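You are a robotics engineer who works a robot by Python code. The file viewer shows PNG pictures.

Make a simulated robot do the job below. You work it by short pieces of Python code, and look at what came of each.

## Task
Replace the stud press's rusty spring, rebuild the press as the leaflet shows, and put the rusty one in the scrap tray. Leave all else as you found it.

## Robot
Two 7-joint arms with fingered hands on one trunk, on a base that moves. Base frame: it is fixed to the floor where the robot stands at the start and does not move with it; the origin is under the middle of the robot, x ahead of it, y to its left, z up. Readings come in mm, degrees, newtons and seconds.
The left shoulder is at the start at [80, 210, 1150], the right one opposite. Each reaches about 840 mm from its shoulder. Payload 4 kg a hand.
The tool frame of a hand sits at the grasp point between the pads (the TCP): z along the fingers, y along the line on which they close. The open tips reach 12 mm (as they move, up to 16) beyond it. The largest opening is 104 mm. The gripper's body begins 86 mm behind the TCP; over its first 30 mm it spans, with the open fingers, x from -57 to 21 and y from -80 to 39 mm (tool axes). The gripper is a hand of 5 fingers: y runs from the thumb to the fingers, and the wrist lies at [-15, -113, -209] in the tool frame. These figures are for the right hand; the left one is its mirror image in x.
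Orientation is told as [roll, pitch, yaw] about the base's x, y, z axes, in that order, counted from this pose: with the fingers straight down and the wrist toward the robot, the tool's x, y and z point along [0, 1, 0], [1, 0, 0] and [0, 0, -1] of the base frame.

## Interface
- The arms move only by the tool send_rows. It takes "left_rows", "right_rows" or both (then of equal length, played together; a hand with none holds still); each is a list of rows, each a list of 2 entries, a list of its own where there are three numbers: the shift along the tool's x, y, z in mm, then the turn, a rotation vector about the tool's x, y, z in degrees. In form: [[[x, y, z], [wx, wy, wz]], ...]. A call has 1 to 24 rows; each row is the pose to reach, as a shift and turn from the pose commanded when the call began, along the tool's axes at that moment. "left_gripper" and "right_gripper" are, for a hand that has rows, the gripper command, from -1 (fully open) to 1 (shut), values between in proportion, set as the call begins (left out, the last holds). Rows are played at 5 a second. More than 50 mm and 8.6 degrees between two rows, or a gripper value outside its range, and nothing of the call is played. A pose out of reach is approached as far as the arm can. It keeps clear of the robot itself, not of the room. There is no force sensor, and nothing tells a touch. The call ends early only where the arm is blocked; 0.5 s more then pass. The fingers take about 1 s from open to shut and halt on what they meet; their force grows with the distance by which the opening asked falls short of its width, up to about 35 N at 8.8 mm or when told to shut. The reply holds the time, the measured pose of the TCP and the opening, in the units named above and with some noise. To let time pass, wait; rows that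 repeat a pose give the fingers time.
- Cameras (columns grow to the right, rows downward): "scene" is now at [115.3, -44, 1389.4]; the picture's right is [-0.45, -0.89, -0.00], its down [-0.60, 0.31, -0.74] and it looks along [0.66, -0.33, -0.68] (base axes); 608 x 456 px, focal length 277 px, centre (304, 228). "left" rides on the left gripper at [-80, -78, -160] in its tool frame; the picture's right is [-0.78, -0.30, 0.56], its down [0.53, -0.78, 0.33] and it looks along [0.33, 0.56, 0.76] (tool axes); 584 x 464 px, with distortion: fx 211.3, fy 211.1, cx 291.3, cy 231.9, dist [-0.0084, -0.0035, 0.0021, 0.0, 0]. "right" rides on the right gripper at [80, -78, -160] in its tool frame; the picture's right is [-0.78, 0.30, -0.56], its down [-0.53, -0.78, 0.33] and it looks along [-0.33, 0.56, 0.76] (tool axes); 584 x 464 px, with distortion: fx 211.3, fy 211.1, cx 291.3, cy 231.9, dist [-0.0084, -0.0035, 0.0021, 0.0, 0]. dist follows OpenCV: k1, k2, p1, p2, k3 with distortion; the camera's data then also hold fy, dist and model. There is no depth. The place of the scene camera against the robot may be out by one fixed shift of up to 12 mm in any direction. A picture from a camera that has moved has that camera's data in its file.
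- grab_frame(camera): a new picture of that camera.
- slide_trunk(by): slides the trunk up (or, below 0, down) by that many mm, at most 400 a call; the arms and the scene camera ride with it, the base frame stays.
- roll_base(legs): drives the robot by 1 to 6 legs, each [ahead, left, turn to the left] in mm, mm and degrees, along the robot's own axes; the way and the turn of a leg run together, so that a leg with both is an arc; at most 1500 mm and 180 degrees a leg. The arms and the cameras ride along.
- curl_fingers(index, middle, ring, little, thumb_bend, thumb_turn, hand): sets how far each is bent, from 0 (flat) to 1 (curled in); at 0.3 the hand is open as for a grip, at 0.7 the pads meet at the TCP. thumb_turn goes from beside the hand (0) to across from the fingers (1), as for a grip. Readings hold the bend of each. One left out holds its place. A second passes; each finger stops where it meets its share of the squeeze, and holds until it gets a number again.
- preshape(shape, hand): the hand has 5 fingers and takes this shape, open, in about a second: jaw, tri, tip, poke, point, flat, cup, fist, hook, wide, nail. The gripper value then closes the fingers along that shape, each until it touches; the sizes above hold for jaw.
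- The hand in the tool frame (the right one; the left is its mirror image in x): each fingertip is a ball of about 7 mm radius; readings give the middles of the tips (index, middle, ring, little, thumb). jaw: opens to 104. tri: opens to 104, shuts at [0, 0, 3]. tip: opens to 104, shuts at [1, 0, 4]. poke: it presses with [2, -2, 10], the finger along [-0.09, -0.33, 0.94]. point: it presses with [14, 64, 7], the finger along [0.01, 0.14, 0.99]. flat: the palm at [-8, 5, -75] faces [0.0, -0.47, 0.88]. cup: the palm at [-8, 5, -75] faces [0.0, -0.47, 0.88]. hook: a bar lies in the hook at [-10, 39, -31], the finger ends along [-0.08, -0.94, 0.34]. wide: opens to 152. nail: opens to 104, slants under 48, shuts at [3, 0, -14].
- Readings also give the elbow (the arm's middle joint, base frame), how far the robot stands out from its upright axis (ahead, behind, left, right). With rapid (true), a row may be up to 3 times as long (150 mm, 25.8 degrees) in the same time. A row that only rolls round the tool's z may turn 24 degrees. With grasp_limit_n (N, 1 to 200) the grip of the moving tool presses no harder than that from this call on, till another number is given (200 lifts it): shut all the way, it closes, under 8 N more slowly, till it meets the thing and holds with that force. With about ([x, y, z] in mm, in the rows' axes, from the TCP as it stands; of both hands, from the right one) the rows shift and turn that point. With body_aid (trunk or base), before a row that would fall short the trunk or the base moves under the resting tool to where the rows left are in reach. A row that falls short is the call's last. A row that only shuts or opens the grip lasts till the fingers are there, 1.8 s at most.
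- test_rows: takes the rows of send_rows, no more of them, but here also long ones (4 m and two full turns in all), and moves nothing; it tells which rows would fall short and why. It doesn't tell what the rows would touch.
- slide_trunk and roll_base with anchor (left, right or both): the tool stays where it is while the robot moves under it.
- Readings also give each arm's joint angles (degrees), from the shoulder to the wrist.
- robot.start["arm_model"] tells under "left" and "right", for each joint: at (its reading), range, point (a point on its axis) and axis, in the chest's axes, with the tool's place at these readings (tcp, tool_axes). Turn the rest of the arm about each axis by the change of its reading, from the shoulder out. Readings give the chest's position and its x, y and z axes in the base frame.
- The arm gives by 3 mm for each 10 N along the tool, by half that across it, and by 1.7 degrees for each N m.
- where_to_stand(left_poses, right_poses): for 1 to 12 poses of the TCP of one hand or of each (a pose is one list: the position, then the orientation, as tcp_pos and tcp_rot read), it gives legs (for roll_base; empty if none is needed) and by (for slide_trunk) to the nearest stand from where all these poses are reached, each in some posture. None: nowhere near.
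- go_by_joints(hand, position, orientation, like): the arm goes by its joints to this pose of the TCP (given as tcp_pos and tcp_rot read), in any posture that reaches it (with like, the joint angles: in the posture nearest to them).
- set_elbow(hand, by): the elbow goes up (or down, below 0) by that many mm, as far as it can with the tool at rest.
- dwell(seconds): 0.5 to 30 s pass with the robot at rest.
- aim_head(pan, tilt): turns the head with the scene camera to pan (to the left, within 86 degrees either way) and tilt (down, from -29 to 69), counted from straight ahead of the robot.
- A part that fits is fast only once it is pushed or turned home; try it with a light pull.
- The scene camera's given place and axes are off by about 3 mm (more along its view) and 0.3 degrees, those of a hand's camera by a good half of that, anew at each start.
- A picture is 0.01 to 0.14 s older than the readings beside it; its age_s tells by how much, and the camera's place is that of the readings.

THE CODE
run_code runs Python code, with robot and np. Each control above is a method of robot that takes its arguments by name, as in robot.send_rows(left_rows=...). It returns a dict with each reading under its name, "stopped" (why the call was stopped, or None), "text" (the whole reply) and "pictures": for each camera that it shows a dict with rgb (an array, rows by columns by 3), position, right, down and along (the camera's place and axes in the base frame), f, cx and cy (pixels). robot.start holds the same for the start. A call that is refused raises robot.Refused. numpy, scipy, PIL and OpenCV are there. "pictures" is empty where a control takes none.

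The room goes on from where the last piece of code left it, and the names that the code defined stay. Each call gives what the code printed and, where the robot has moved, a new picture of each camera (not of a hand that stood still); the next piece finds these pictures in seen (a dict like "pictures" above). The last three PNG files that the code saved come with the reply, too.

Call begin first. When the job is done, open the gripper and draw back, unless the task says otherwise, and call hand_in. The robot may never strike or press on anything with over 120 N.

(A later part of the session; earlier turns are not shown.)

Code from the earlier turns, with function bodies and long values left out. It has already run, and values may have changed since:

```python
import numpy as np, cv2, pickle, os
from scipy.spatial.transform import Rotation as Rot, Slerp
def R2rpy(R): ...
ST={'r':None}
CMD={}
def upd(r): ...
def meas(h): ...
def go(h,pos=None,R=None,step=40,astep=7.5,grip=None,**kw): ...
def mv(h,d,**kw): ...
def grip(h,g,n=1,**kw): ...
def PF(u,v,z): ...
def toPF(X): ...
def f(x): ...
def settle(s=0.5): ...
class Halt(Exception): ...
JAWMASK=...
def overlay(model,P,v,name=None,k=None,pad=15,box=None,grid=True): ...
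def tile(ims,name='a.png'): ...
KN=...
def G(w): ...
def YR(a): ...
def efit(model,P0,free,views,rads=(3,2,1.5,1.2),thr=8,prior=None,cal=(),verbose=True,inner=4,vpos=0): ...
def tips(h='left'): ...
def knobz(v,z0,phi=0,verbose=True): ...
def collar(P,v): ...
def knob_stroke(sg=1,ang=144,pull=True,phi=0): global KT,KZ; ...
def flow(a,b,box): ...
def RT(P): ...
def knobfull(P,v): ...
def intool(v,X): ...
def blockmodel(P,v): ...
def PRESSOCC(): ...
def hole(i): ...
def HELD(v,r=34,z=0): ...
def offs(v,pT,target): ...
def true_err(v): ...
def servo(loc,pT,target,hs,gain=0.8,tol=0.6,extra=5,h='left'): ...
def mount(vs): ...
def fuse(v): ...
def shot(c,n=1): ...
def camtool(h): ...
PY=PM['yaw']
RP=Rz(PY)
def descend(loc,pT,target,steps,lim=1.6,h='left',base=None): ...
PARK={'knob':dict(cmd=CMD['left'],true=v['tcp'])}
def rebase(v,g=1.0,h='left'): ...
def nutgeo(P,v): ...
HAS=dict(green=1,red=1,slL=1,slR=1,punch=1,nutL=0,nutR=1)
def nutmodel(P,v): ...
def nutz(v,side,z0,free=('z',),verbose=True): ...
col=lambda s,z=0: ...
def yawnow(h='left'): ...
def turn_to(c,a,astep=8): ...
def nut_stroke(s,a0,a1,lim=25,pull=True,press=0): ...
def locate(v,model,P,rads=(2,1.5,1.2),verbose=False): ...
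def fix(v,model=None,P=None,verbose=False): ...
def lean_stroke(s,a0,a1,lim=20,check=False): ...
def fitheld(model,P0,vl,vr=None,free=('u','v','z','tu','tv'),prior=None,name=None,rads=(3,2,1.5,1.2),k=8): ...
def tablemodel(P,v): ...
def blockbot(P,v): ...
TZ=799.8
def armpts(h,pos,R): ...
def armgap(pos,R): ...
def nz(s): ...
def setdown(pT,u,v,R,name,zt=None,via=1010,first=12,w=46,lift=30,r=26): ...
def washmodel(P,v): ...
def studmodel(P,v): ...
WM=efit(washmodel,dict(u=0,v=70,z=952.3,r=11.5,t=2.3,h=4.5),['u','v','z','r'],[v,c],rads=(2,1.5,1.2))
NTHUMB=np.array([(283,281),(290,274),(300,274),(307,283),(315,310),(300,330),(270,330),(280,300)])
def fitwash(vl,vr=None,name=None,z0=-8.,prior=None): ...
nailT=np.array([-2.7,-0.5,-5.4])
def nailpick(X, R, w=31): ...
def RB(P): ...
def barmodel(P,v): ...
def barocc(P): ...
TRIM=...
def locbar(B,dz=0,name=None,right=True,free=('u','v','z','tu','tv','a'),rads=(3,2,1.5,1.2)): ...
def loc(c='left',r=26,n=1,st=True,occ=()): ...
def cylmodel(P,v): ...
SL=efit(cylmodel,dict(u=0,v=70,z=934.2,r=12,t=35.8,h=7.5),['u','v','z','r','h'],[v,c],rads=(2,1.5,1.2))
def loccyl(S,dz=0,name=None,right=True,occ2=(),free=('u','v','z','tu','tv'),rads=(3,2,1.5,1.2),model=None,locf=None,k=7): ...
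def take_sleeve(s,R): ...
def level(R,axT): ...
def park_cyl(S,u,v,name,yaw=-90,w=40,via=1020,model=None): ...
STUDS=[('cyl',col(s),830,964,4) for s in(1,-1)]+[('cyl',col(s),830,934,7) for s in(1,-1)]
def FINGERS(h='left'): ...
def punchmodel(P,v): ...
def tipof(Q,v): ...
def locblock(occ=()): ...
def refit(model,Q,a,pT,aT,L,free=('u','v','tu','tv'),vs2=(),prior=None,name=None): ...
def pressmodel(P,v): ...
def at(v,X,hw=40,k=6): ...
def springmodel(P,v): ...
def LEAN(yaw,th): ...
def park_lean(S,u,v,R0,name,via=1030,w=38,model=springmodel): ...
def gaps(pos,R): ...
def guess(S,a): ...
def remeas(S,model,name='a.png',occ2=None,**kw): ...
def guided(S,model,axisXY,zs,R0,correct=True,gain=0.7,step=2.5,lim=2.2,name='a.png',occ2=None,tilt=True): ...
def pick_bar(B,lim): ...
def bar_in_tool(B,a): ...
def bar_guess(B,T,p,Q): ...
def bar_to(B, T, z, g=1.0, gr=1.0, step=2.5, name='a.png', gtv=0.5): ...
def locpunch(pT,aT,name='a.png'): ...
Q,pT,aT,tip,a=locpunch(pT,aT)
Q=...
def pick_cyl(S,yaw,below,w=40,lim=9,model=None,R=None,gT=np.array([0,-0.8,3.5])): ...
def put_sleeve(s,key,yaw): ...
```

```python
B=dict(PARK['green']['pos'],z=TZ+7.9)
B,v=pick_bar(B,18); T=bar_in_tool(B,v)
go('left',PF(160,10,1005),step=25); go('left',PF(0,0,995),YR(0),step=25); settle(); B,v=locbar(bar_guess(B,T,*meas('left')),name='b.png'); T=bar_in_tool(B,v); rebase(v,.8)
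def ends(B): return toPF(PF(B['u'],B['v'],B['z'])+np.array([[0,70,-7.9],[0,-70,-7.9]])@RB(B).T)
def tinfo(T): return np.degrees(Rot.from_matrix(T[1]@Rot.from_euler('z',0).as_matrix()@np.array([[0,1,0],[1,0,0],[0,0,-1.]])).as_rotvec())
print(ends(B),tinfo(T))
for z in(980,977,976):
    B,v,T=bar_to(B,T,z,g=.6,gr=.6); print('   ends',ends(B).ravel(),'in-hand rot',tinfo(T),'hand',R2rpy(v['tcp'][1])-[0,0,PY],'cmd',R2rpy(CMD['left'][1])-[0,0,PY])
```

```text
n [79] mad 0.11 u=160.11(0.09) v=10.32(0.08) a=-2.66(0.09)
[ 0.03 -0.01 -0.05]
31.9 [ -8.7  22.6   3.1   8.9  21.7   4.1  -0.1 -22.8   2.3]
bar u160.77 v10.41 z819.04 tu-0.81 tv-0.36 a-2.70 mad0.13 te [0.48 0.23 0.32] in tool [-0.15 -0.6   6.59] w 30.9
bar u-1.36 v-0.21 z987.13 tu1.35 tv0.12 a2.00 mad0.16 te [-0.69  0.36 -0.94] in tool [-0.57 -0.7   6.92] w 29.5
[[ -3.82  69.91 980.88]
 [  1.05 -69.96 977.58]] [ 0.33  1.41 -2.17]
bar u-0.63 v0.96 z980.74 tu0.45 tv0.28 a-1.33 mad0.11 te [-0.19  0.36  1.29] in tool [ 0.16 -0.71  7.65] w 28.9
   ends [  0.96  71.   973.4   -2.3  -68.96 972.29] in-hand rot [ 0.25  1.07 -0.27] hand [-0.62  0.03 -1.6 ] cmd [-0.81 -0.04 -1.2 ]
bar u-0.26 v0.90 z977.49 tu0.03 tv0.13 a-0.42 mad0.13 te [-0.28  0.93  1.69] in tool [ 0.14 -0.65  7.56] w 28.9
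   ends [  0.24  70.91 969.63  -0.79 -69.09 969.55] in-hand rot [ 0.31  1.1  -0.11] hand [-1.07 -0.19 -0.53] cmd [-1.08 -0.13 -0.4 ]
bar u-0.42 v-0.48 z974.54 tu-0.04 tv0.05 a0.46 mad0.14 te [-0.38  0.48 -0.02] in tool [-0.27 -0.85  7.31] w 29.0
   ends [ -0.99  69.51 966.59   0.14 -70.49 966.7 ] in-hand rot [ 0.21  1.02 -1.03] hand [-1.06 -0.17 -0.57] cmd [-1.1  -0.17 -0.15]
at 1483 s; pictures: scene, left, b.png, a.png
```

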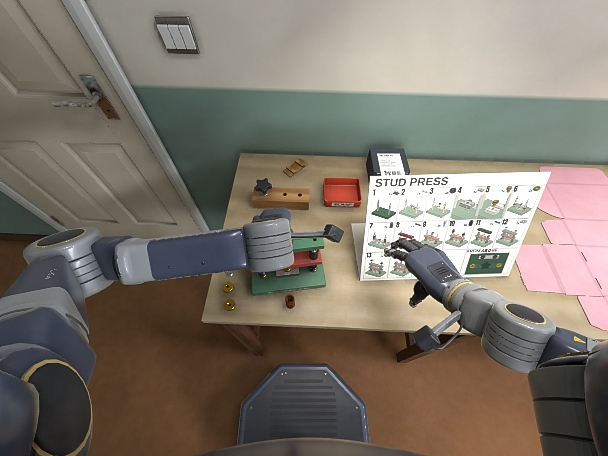

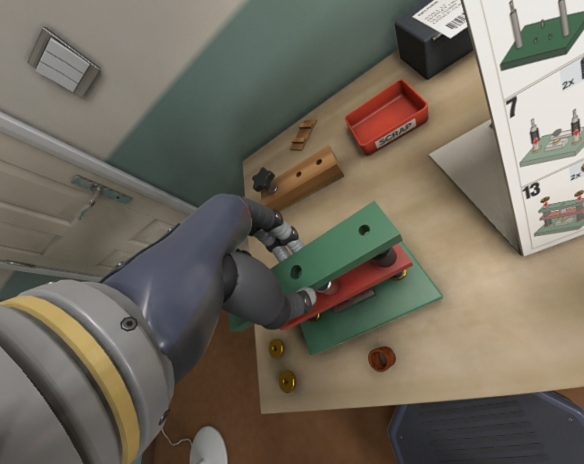

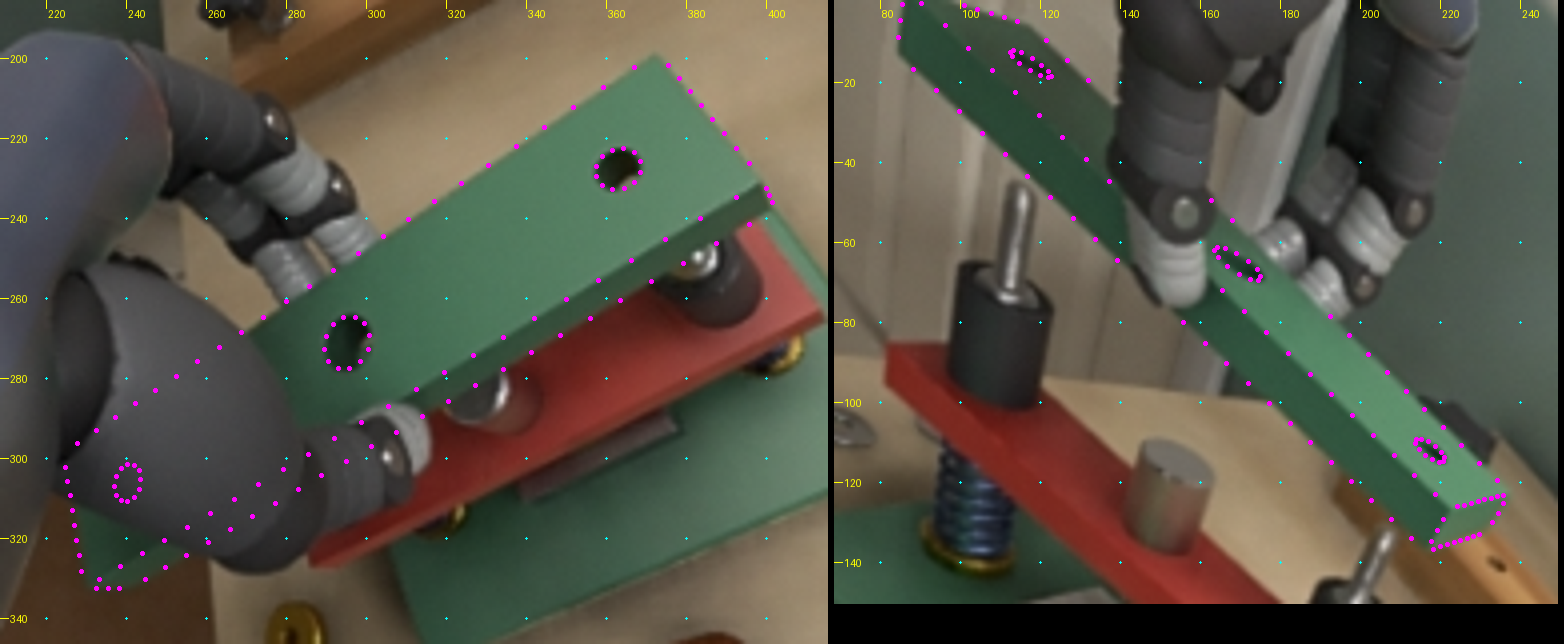

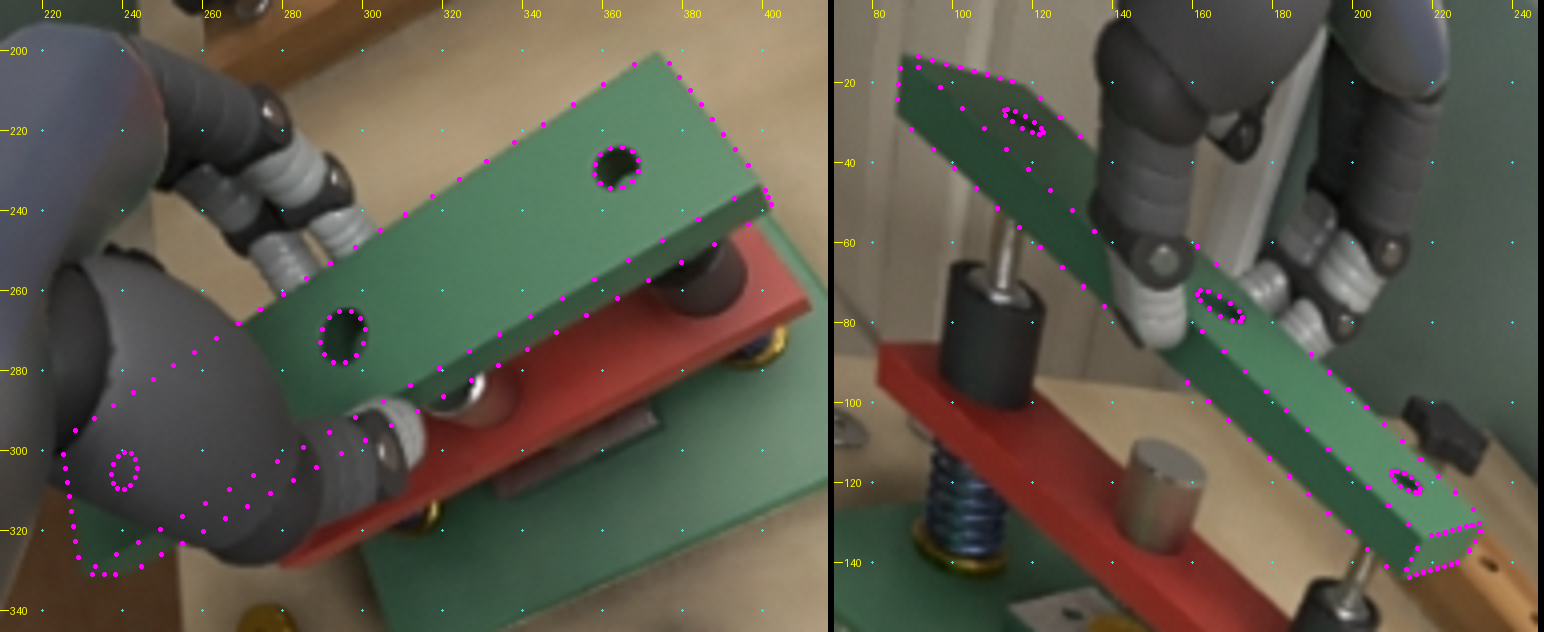

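```python
import inspect
for z in (973,971):
    B,v,T=bar_to(B,T,z,g=0.8,gr=0.7); print(np.round(ends(B),2).tolist())
```

```text
bar u-0.15 v-0.09 z973.59 tu-0.07 tv0.11 a0.08 mad0.13 te [-0.47  0.36  0.49] in tool [-0.13 -0.84  7.23] w 29.0
[[-0.27, 69.9, 965.6], [-0.07, -70.1, 965.77]]
bar u0.36 v-0.47 z971.77 tu-0.08 tv0.22 a-0.04 mad0.14 te [-0.03 -0.17  1.36] in tool [-0.04 -0.87  7.34] w 29.0
[[0.38, 69.52, 963.76], [0.28, -70.48, 963.97]]
at 1486 s; pictures: scene, a.png
```

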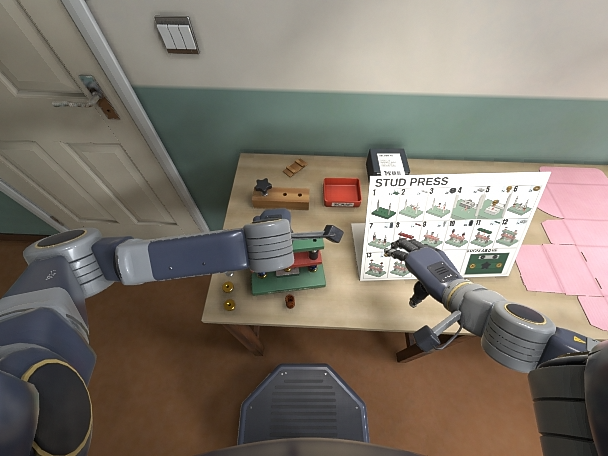

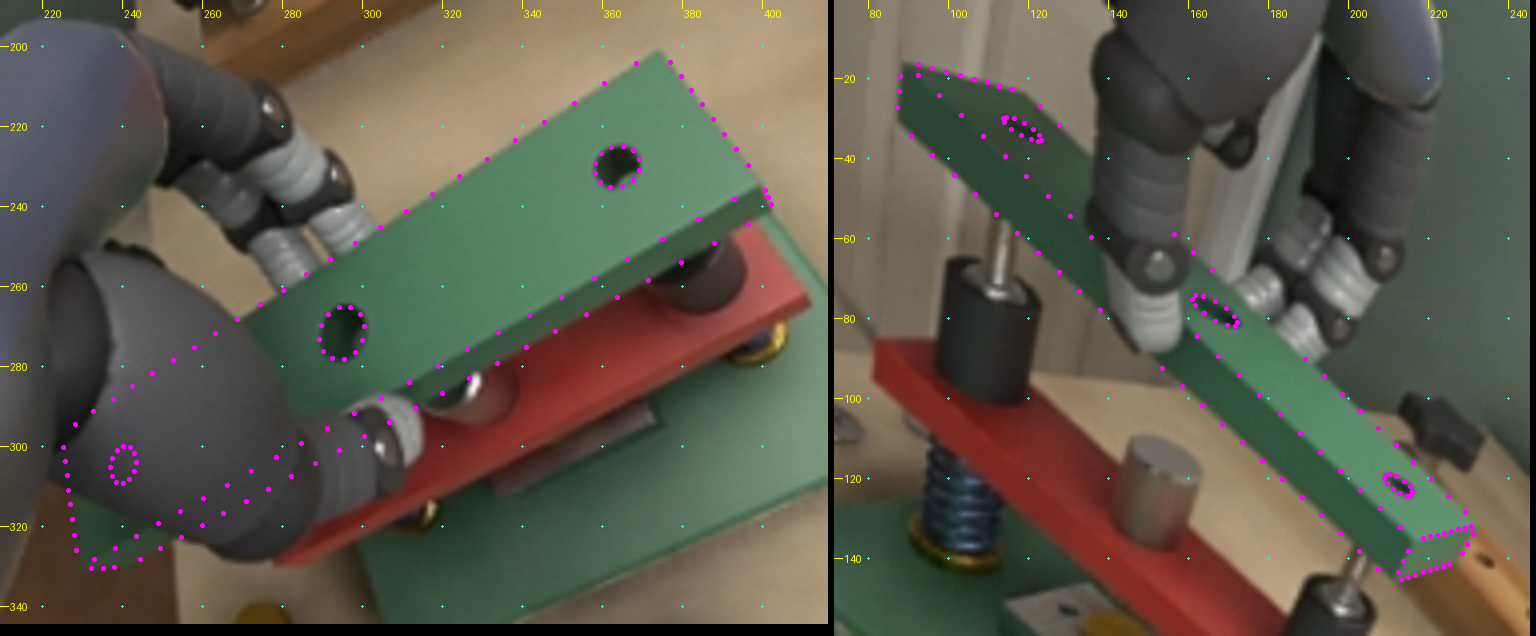

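```python
for z in (970,968,965):
    B,v,T=bar_to(B,T,z,g=0.5,gr=0.4); print(np.round(ends(B),2).tolist())
    if B['z']-z>2 or abs(B['tu'])>2: print('stall'); break
```

```text
bar u0.08 v-0.05 z968.75 tu-0.08 tv0.11 a-0.01 mad0.12 te [-0.29  0.03  0.48] in tool [-0.04 -0.7   7.7 ] w 29.0
[[0.07, 69.94, 960.76], [0.06, -70.06, 960.95]]
bar u0.09 v-0.03 z968.76 tu-0.07 tv0.07 a-0.01 mad0.12 te [-0.24  0.02  1.2 ] in tool [-0.03 -0.71  7.67] w 29.0
[[0.09, 69.96, 960.77], [0.07, -70.04, 960.95]]
bar u0.53 v0.39 z965.08 tu-0.10 tv0.10 a-0.04 mad0.14 te [0.16 0.43 1.5 ] in tool [-0.03 -0.62  7.88] w 29.0
[[0.57, 70.38, 957.05], [0.46, -69.62, 957.31]]
at 1491 s; pictures: scene, left, a.png
```

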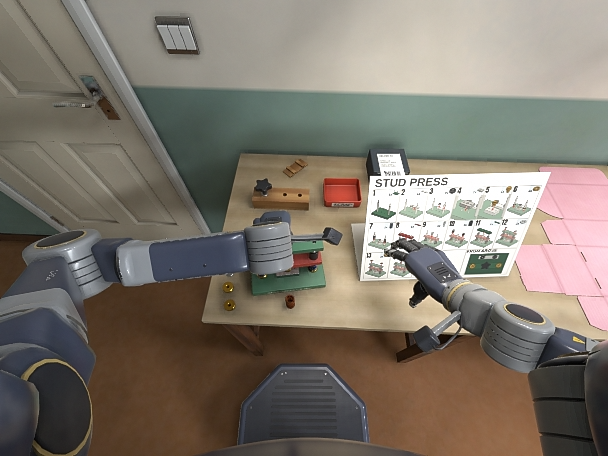

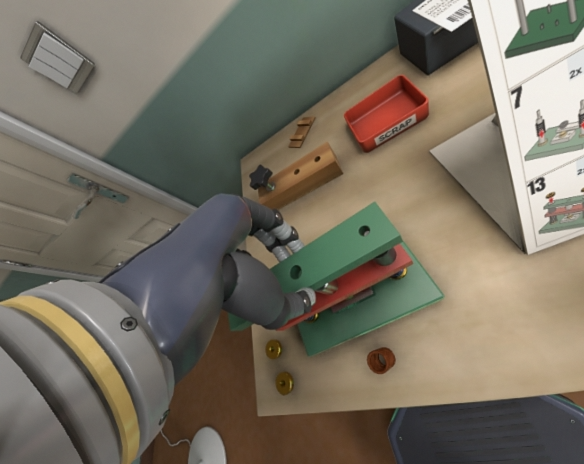

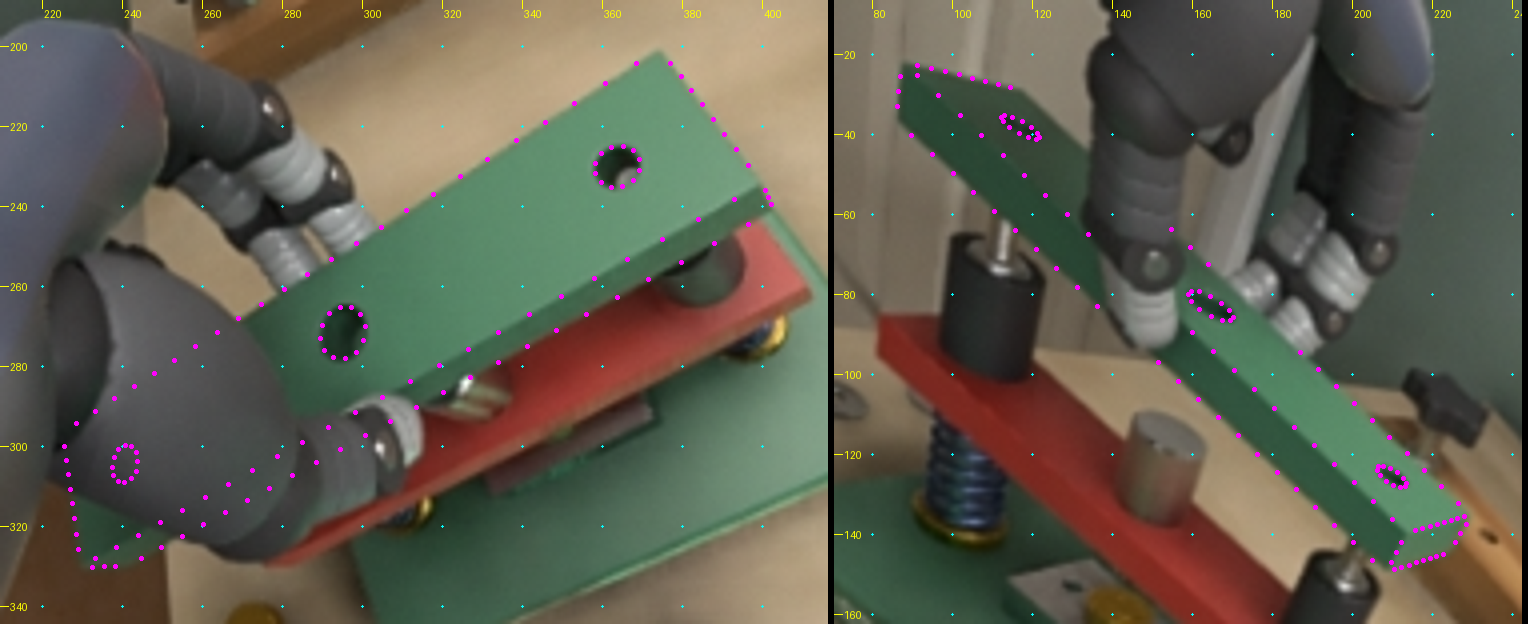

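```python
for z in (958,950,944,941.5):
    B,v,T=bar_to(B,T,z,g=0.5,gr=0.4); print(np.round(ends(B),2).tolist())
    if B['z']-z>2 or abs(B['tu'])>2: print('stall'); break
```

```text
bar u0.25 v0.59 z957.62 tu-0.08 tv-0.00 a-0.06 mad0.12 te [0.17 1.06 0.95] in tool [-0.26 -0.65  7.71] w 29.0
[[0.31, 70.58, 949.63], [0.18, -69.42, 949.82]]
bar u0.14 v-0.62 z949.88 tu-0.14 tv-0.10 a-0.11 mad0.15 te [ 0.43 -0.11  0.3 ] in tool [-0.01 -0.89  7.18] w 29.0
[[0.29, 69.36, 941.82], [0.02, -70.64, 942.15]]
bar u-0.24 v-0.60 z944.84 tu-0.07 tv-0.03 a-0.09 mad0.15 te [ 0.11 -0.37  1.34] in tool [-0.04 -0.87  7.38] w 29.0
[[-0.13, 69.39, 936.86], [-0.35, -70.61, 937.03]]
bar u0.23 v-0.13 z942.21 tu0.05 tv-0.40 a0.01 mad0.13 te [ 0.32 -0.31  2.24] in tool [ 0.08 -0.74  7.57] w 29.8
[[0.27, 69.88, 934.37], [0.31, -70.12, 934.24]]
at 1499 s; pictures: scene, left, a.png
```

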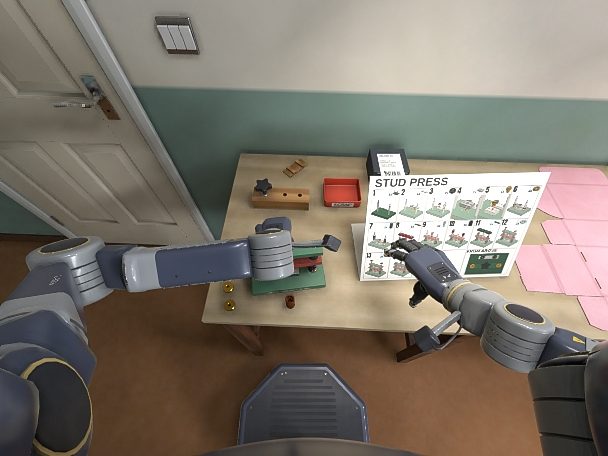

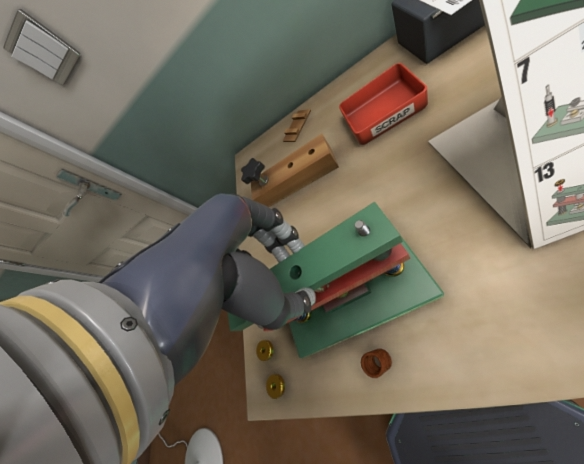

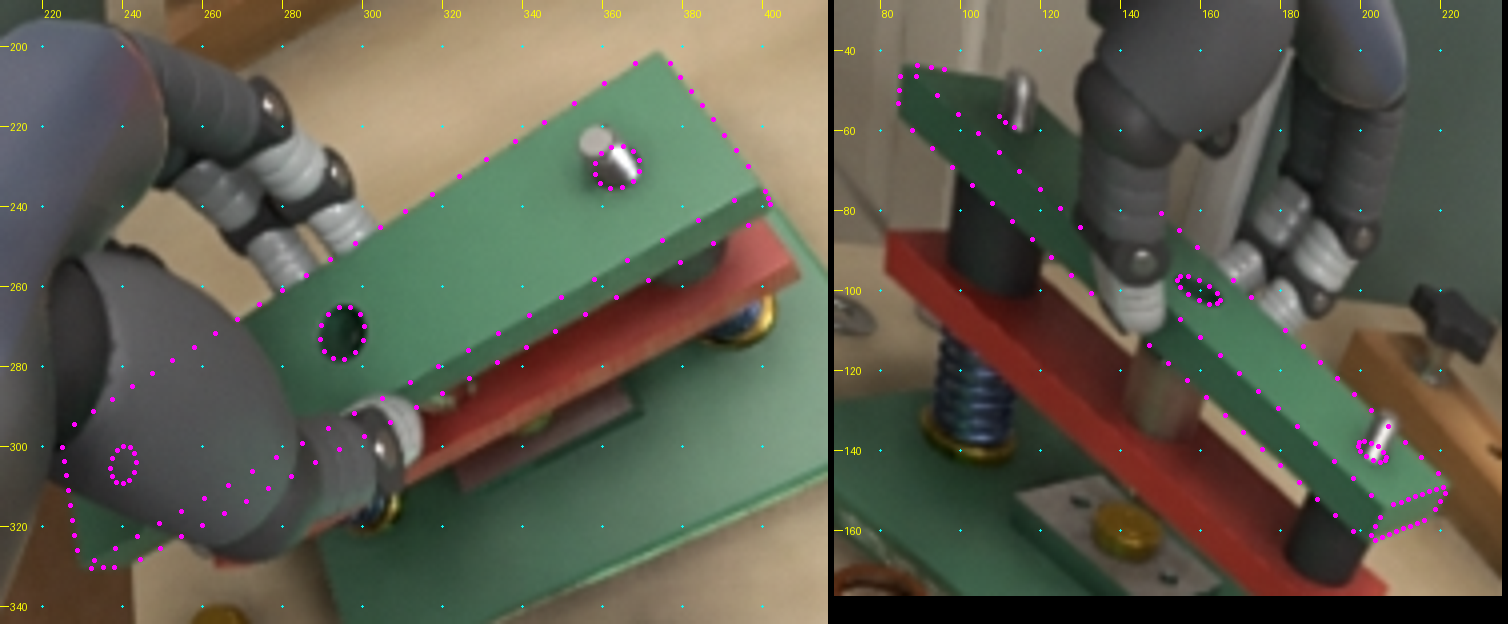

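```python
mv('left',[0,0,-1.2]); B,v=locbar(B)
mv('left',[0,0,2.5]); grip('left',G(54),n=2); settle()
mv('left',[0,0,60],step=10); HAS['green']=1
B,v=locbar(B,name='a.png')
print(PARK.keys()); 
for k in ('washL','washR','nutL','nutR','knob'): print(k,PARK[k])
print(WM,KN,nailT)
```

```text
bar u0.24 v-0.26 z942.16 tu-0.01 tv-0.27 a-0.02 mad0.15 te [ 0.61 -0.47  2.62] in tool [ 0.1  -1.02  6.79] w 29.9
bar u-0.05 v0.71 z942.00 tu-0.01 tv-0.35 a0.04 mad0.13 te [-0.27  1.64  1.8 ] in tool [ 0.12 -0.59 68.64] w 54.3
dict_keys(['knob', 'nutL', 'nutR', 'washL', 'washR', 'green', 'slL', 'slR', 'punch', 'red', 'rusty'])
washL {'cmd': (array([ 679.66, -248.89,  793.08]), array([[ 0.97, -0.23, -0.  ],
       [-0.23, -0.97, -0.  ],
       [-0.  , -0.  , -1.  ]])), 'true': (array([ 680.45, -248.65,  793.65]), array([[ 0.97, -0.23,  0.  ],
       [-0.23, -0.97, -0.01],
       [ 0.  ,  0.  , -1.  ]])), 'pT': array([-3.53, -0.39, -5.34]), 'tgt': array([ 676.31, -247.7 ,  799.8 ]), 'pos': {'u': np.float64(26.042026578787418), 'v': np.float64(165.57589611220862), 'z': 802.3, 'r': 11.8, 't': 2.3, 'h': 4.5, 'mad': 0.20309781391959023, 'n': 47}}
washR {'cmd': (array([ 718.72, -263.32,  792.77]), array([[ 0.97, -0.23, -0.  ],
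       [-0.23, -0.97, -0.  ],
       [-0.  , -0.  , -1.  ]])), 'true': (array([ 718.15, -263.48,  793.72]), array([[ 0.97, -0.23, -0.  ],
       [-0.23, -0.97, -0.  ],
       [ 0.  ,  0.  , -1.  ]])), 'pT': array([-2.85, -0.61, -6.16]), 'tgt': array([ 716.08, -262.09,  799.8 ]), 'pos': {'u': np.float64(67.07253624497504), 'v': np.float64(159.55601416719102), 'z': 802.3, 'r': 11.8, 't': 2.3, 'h': 4.5, 'mad': 0.2410019027279588, 'n': 49}}
nutL {'cmd': (array([ 583.17, -231.52,  813.15]), array([[ 0.97, -0.23, -0.  ],
       [-0.23, -0.97, -0.  ],
       [-0.  , -0.  , -1.  ]])), 'true': (array([ 582.24, -231.34,  813.97]), array([[ 0.97, -0.23,  0.  ],
       [-0.23, -0.97, -0.  ],
       [ 0.01,  0.  , -1.  ]])), 'pos': {'u': np.float64(-71.66502124851405), 'v': np.float64(161.419495066197), 'z': 814.3, 'mad': 0.14975524201433876, 'n': 66}}
nutR {'cmd': (array([ 629.52, -236.49,  812.51]), array([[ 0.97, -0.23,  0.  ],
       [-0.23, -0.97, -0.  ],
       [-0.  , -0.  , -1.  ]])), 'true': (array([ 630.14, -235.71,  813.48]), array([[ 0.97, -0.23,  0.  ],
       [-0.23, -0.97, -0.  ],
       [ 0.  , -0.  , -1.  ]])), 'pT': array([ 0.11,  0.33, 14.43]), 'tgt': array([ 629.55, -236.84,  799.8 ]), 'pos': {'u': np.float64(-21.020466133068023), 'v': np.float64(166.9726954773832), 'z': 814.3, 'mad': 0.18634692593087734, 'n': 67}}
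knob {'cmd': (array([ 883.55, -419.42,  881.73]), array([[ 0.68,  0.73, -0.  ],
       [ 0.73, -0.68,  0.  ],
       [ 0.  ,  0.  , -1.  ]])), 'true': (array([ 882.92, -418.05,  883.45]), array([[ 0.68,  0.73,  0.  ],
       [ 0.73, -0.68, -0.  ],
       [-0.  ,  0.  , -1.  ]]))}
{'u': np.float64(-0.07105225571125459), 'v': np.float64(69.99213215848478), 'z': np.float64(952.6003818879597), 'r': np.float64(11.665145552417467), 't': 2.3, 'h': 4.5, 'mad': 0.20313424759931004, 'n': 107} {'u': np.float64(-0.41330843307282744), 'v': np.float64(-0.22818711135551678), 'z': np.float64(996.565824412168), 'r0': np.float64(21.60149096516704), 'a1': np.float64(4.177193910229417), 'a2': np.float64(0.5664696042699054), 'phi': np.float64(-0.008561187411195806)} [-2.7 -0.5 -5.4]
at 1504 s; pictures: scene, left, a.png
```

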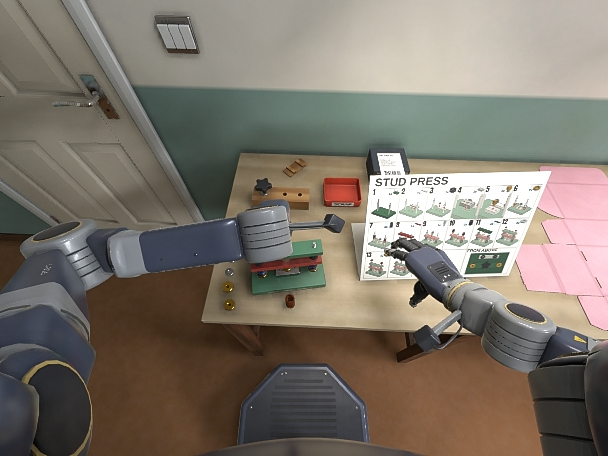

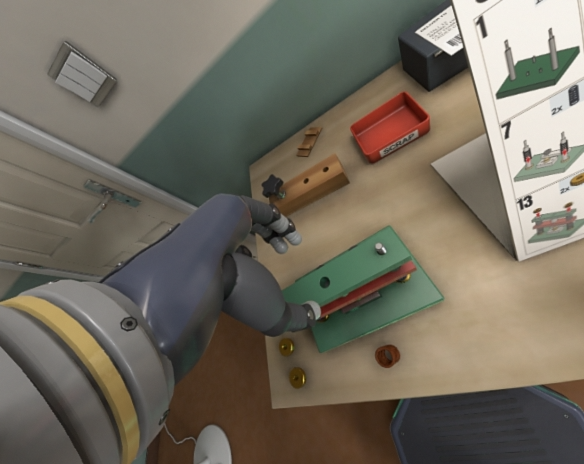

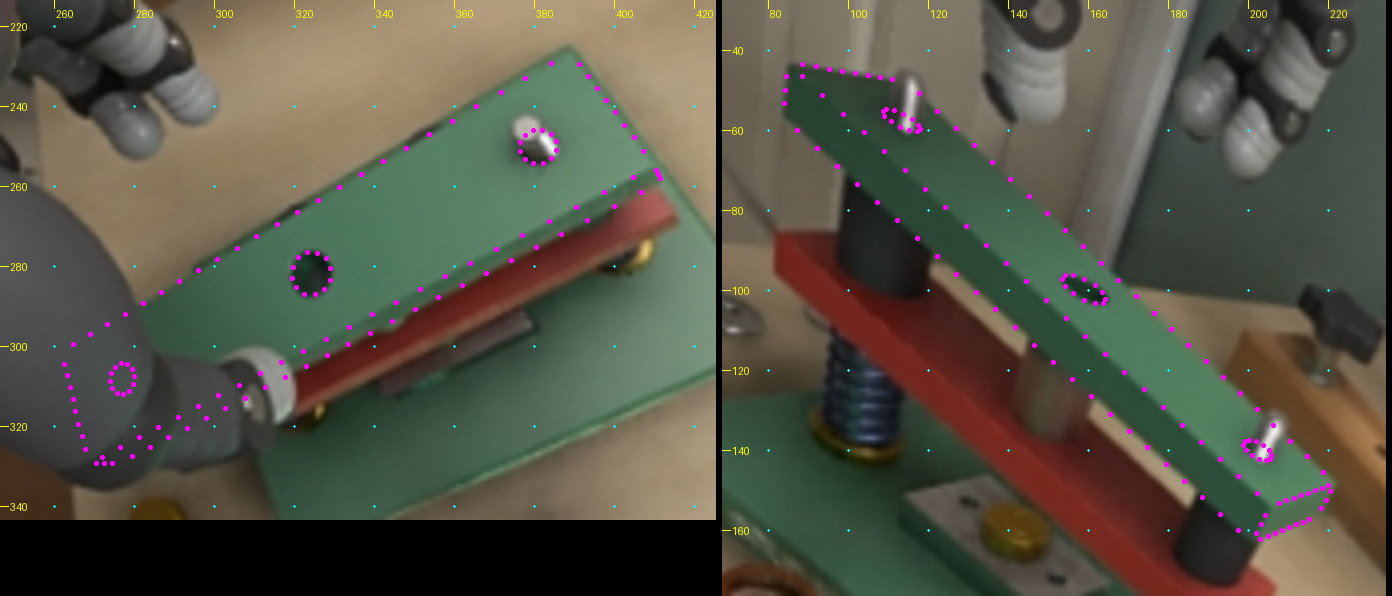

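```python
go('left',PF(0,0,1030))
upd(robot.preshape(shape='nail',hand='left'))
W=PARK['washR']['pos']; R=YR(-90); X=PF(W['u'],W['v'],TZ); p=X-R@nailT
print(gaps(p,R))
go('left',[p[0],p[1],1030],R,grip=G(31)); go('left',p+[0,0,45]); v=loc(); print(true_err(v)); rebase(v,.7)
Q=efit(washmodel,dict(W,tu=0,tv=0),['u','v'],[dict(v,mask=[JAWMASK['left'],NTHUMB])],rads=(3,2,1.5,1.2))
overlay(washmodel,Q,v,name='a.png',k=8,pad=30); print(Q)
```

```text
{'leaf': 289, 'colR': 153, 'colL': 40, 'bars': 17, 'block': 85, 'tray': 240, 'right': 320}
[ 0.94  1.37 -0.27]
n [62] mad 0.22 u=67.25(0.09) v=159.14(0.09)
{'u': np.float64(67.25476440849462), 'v': np.float64(159.13990681444682), 'z': 802.3, 'r': 11.8, 't': 2.3, 'h': 4.5, 'mad': 0.2172106610808961, 'n': 62, 'tu': 0, 'tv': 0}
at 1511 s; pictures: scene, left, a.png
```

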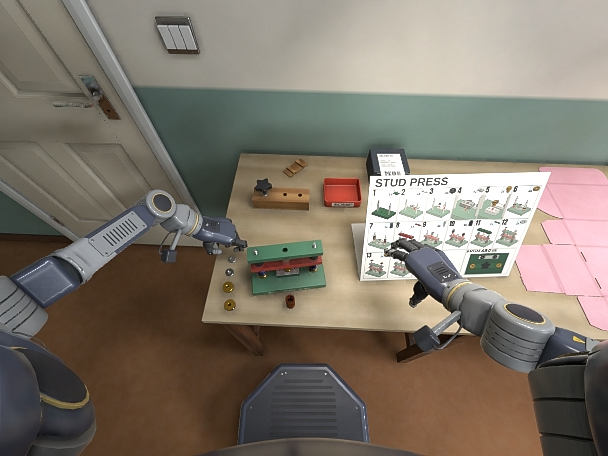

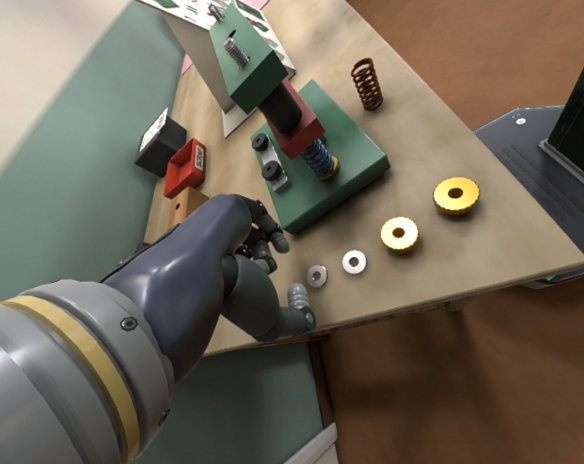

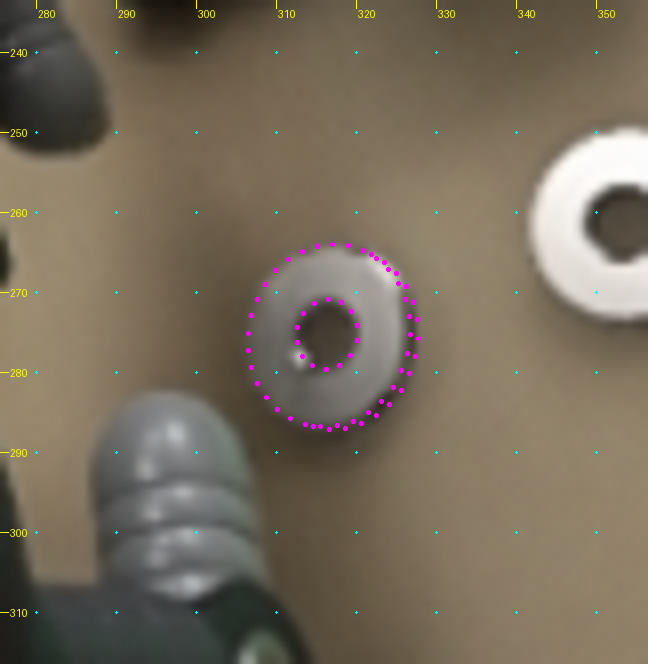

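```python
X=PF(Q['u'],Q['v'],TZ); v=nailpick(X,R); Q,top=fitwash(v,name='a.png')
```

```text
nails [-0.08 -0.78  0.73] [-0.09 -0.79 -0.27]
fix [0.2  0.28 1.13] [0.05 0.17 0.06] mad 0.41
  nails [ 0.13 -0.26 -0.58] [ 0.12 -0.28 -0.49]
fix [0.21 0.05 0.69] [0.05 0.17 0.06] mad 0.35
  nails [ 0.04 -0.54 -0.47] [ 0.03 -0.56  0.73]
  nails [-0.03 -0.49 -0.63] [-0.04 -0.52  1.67]
w 18.8 [ -2.8  16.4 -14.5  -2.1 -18.6 -14.8]
w 17.7 [ -2.9  16.5 -12.8  -2.8 -17.5 -15.9]
n [42] mad 0.24 u=67.01(0.67) v=157.34(0.76) z=805.60(1.41) tu=4.10(1.66) tv=-3.97(1.40)
washer top in tool [-2.83 -0.23 -7.6 ]
at 1520 s; pictures: scene, left, a.png
```

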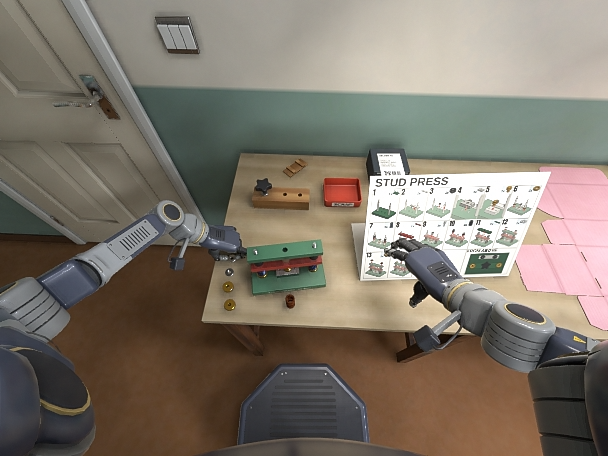

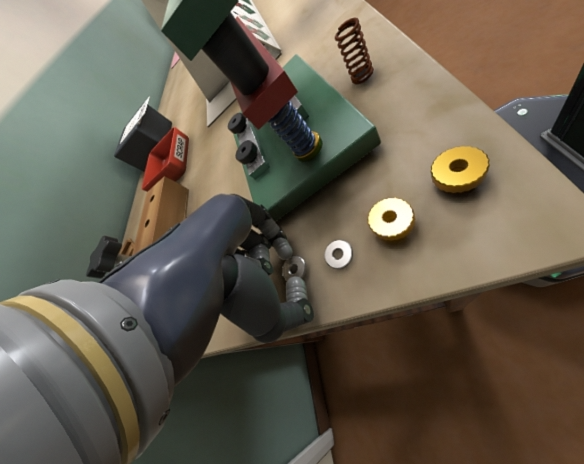

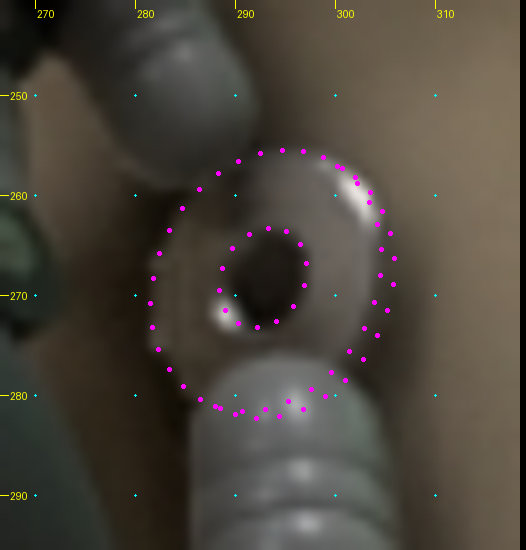

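```python
mv('left',[0,0,24],step=8); p=CMD['left'][0]; go('left',[p[0],p[1],995],step=25)
R=YR(-48); pT=top+[0,0,2.4]
tg=col(-1,964+14); print(gaps(tg-R@pT,R))
q=tg-R@pT; go('left',[q[0],q[1],995],R,step=25,astep=5); go('left',q,step=10)
vl=loc(); vr=loc('right',st=False); print(true_err(vl)); Q,top=fitwash(vl,vr,name='a.png',z0=top[2])
```

```text
{'leaf': 65, 'colR': 0, 'colL': 42, 'bars': 194, 'block': 176, 'tray': 178, 'right': 99}
[-0.49 -1.82 -0.07]
n [43, 57] mad 0.28 u=0.25(0.17) v=-70.71(0.10) z=979.61(0.17) tu=-5.02(0.83) tv=1.04(0.66)
washer top in tool [-1.52 -0.56 -6.89]
at 1527 s; pictures: scene, left, a.png
```

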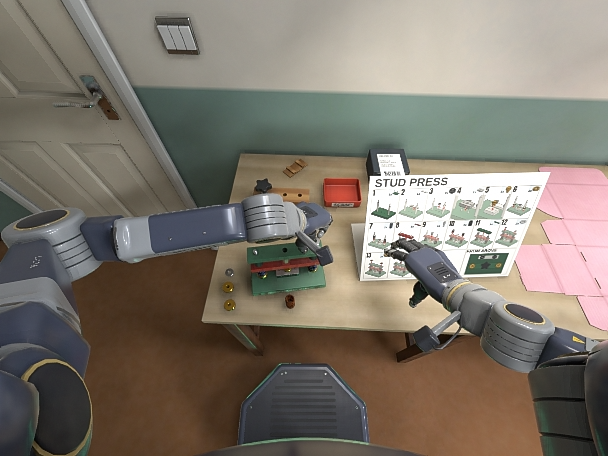

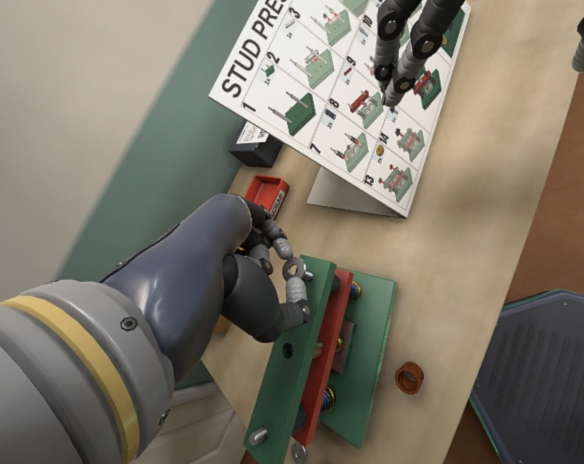

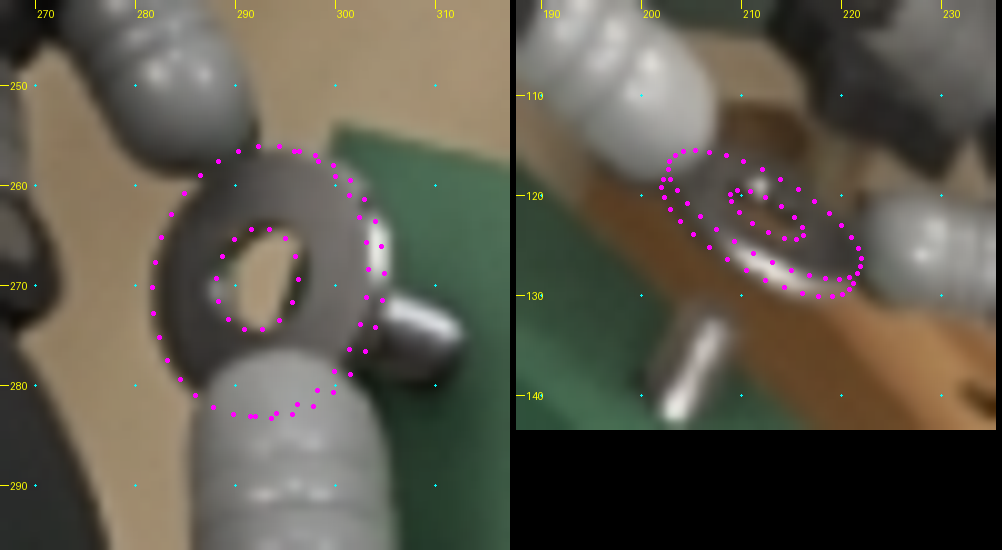

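```python
def wash_meas(top,name='a.png',n=2,tilt=(0,0)):
    vl=loc(n=n); vr=loc('right',st=False,n=n); u0=toPF(vl['tcp'][0]+vl['tcp'][1]@top)
    vs=[dict(vl,mask=[JAWMASK['left'],NTHUMB],occ2=STUDS),dict(vr,occ=[],occ2=STUDS)]
    Q=efit(washmodel,dict(WM,u=u0[0],v=u0[1],z=u0[2],tu=tilt[0],tv=tilt[1],r=11.8,t=2.4,h=4.5),['u','v','z','tu','tv'],vs,rads=(2,1.5,1.2),prior=dict(tu=4,tv=4,z=1.5),verbose=False)
    tile([overlay(washmodel,Q,x,k=12,pad=12) for x in vs],name)
    top=intool(vl,PF(Q['u'],Q['v'],Q['z'])); print('washer %.2f %.2f %.2f tu%.1f tv%.1f mad%.2f'%tuple(Q[k] for k in 'u v z tu tv mad'.split()),'in tool',top,'te',true_err(vl),'w',ST['r']['left_grip_width']); return Q,top
def wash_to(Q,top,s,z,g=0.7,gr=0.0,step=2.5):
    p,R0=CMD['left']; R=RP@Rot.from_rotvec(np.radians([-Q['tu']*gr,-Q['tv']*gr,0])).as_matrix()@RP.T@R0
    go('left',p+R0@top+RP@[-g*Q['u'],-g*(Q['v']-70*s),z-Q['z']]-R@top,R,step=step)
    return wash_meas(top,tilt=(Q['tu']*(1-gr),Q['tv']*(1-gr)))
Q,top=wash_to(Q,top,-1,972)
Q,top=wash_meas(top)
```

```text
washer 0.22 -70.87 973.89 tu-2.3 tv2.8 mad0.22 in tool [-2.31 -0.3  -8.03] te [ 0.08 -1.77  0.67] w 18.1
washer -0.05 -70.92 974.24 tu-1.3 tv2.7 mad0.24 in tool [-2.36 -0.39 -8.17] te [-0.08 -1.84  0.89] w 18.1
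at 1529 s; pictures: scene, left, a.png
```

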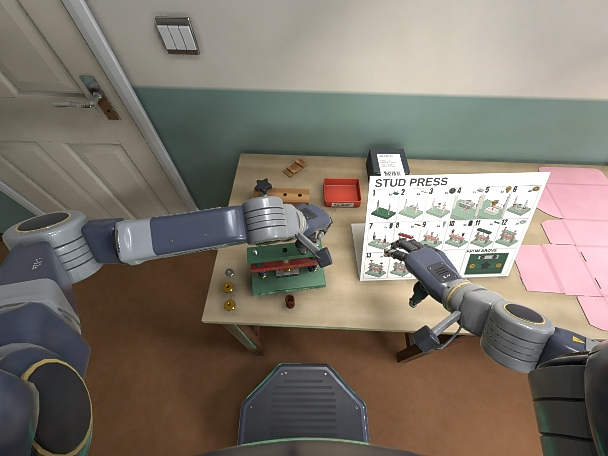

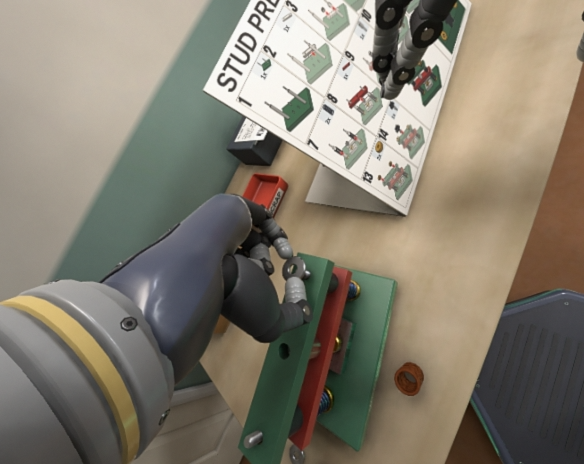

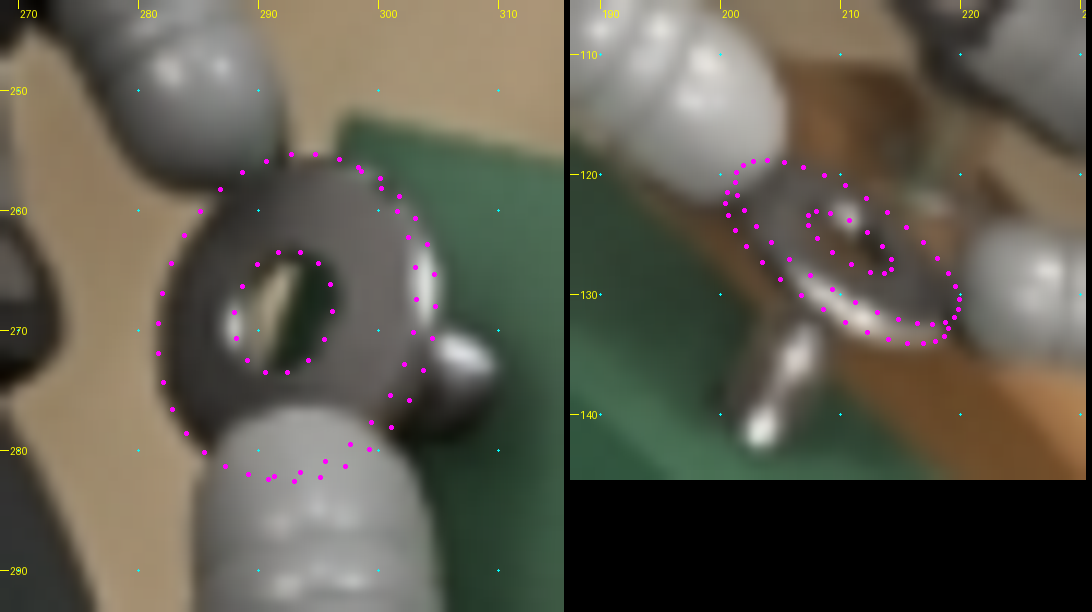

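```python
Q,top=wash_to(Q,top,-1,970,g=0.9,gr=0.4)
Q,top=wash_to(Q,top,-1,967.5,g=0.7)
if np.hypot(Q['u'],Q['v']+70)>0.6: Q,top=wash_to(Q,top,-1,967.2,g=0.7)
```

```text
washer -0.36 -68.93 969.60 tu-2.5 tv2.5 mad0.31 in tool [-2.35 -0.35 -7.66] te [-0.5  -0.69  1.  ] w 18.1
washer -0.55 -69.92 967.02 tu-2.8 tv4.1 mad0.26 in tool [-2.48 -0.54 -7.52] te [-0.72 -0.98  0.66] w 17.9
at 1531 s; pictures: scene, left, a.png
```

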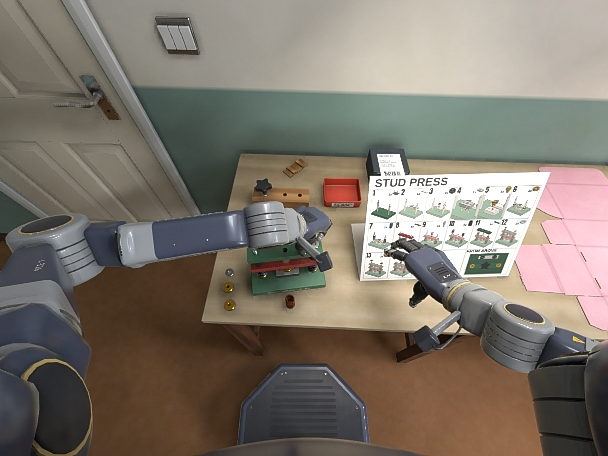

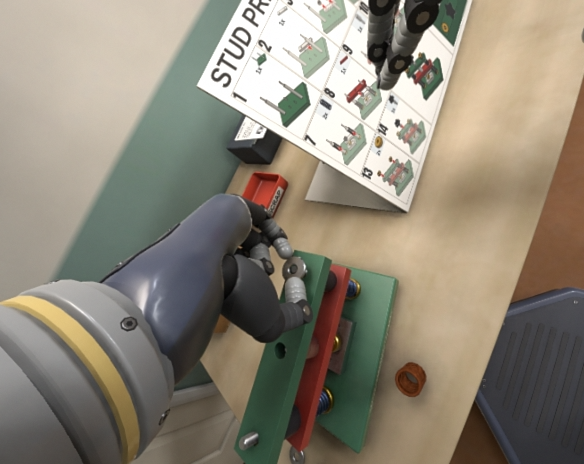

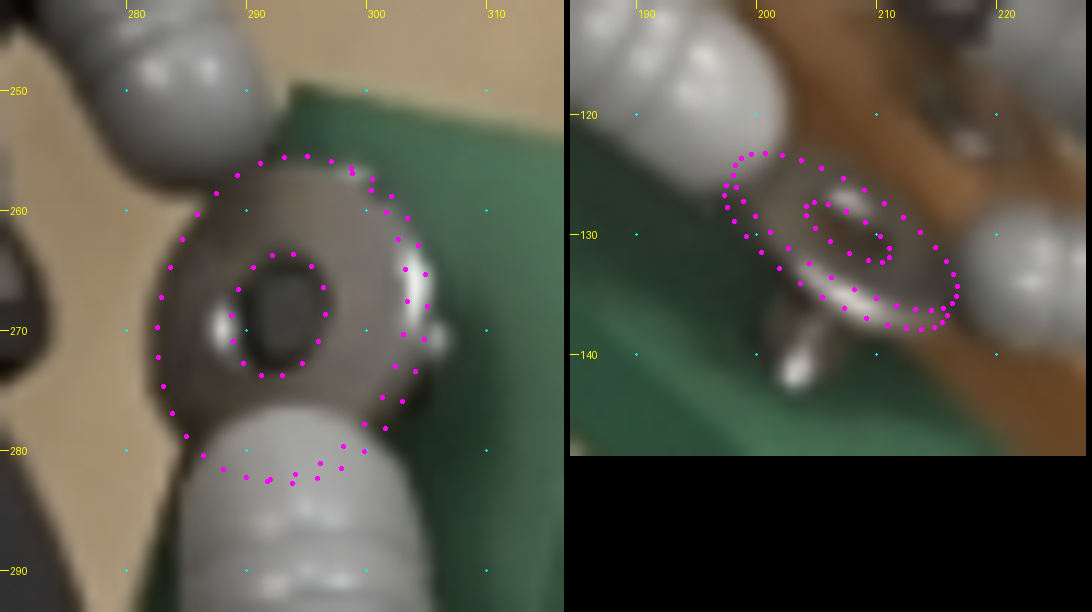

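```python
Q,top=wash_to(Q,top,-1,965.3,g=0.6)
if Q['z']<966.8 and top[2]>-9.3: Q,top=wash_to(Q,top,-1,963,g=0.4)
```

```text
washer -0.66 -69.44 965.59 tu-5.5 tv2.8 mad0.24 in tool [-2.37 -0.83 -7.03] te [-1.06 -0.75  1.44] w 17.8
washer 0.31 -70.41 963.18 tu-5.8 tv-0.1 mad0.24 in tool [-2.47 -0.61 -7.99] te [-0.42 -1.25  0.66] w 17.9
at 1534 s; pictures: scene, left, a.png
```

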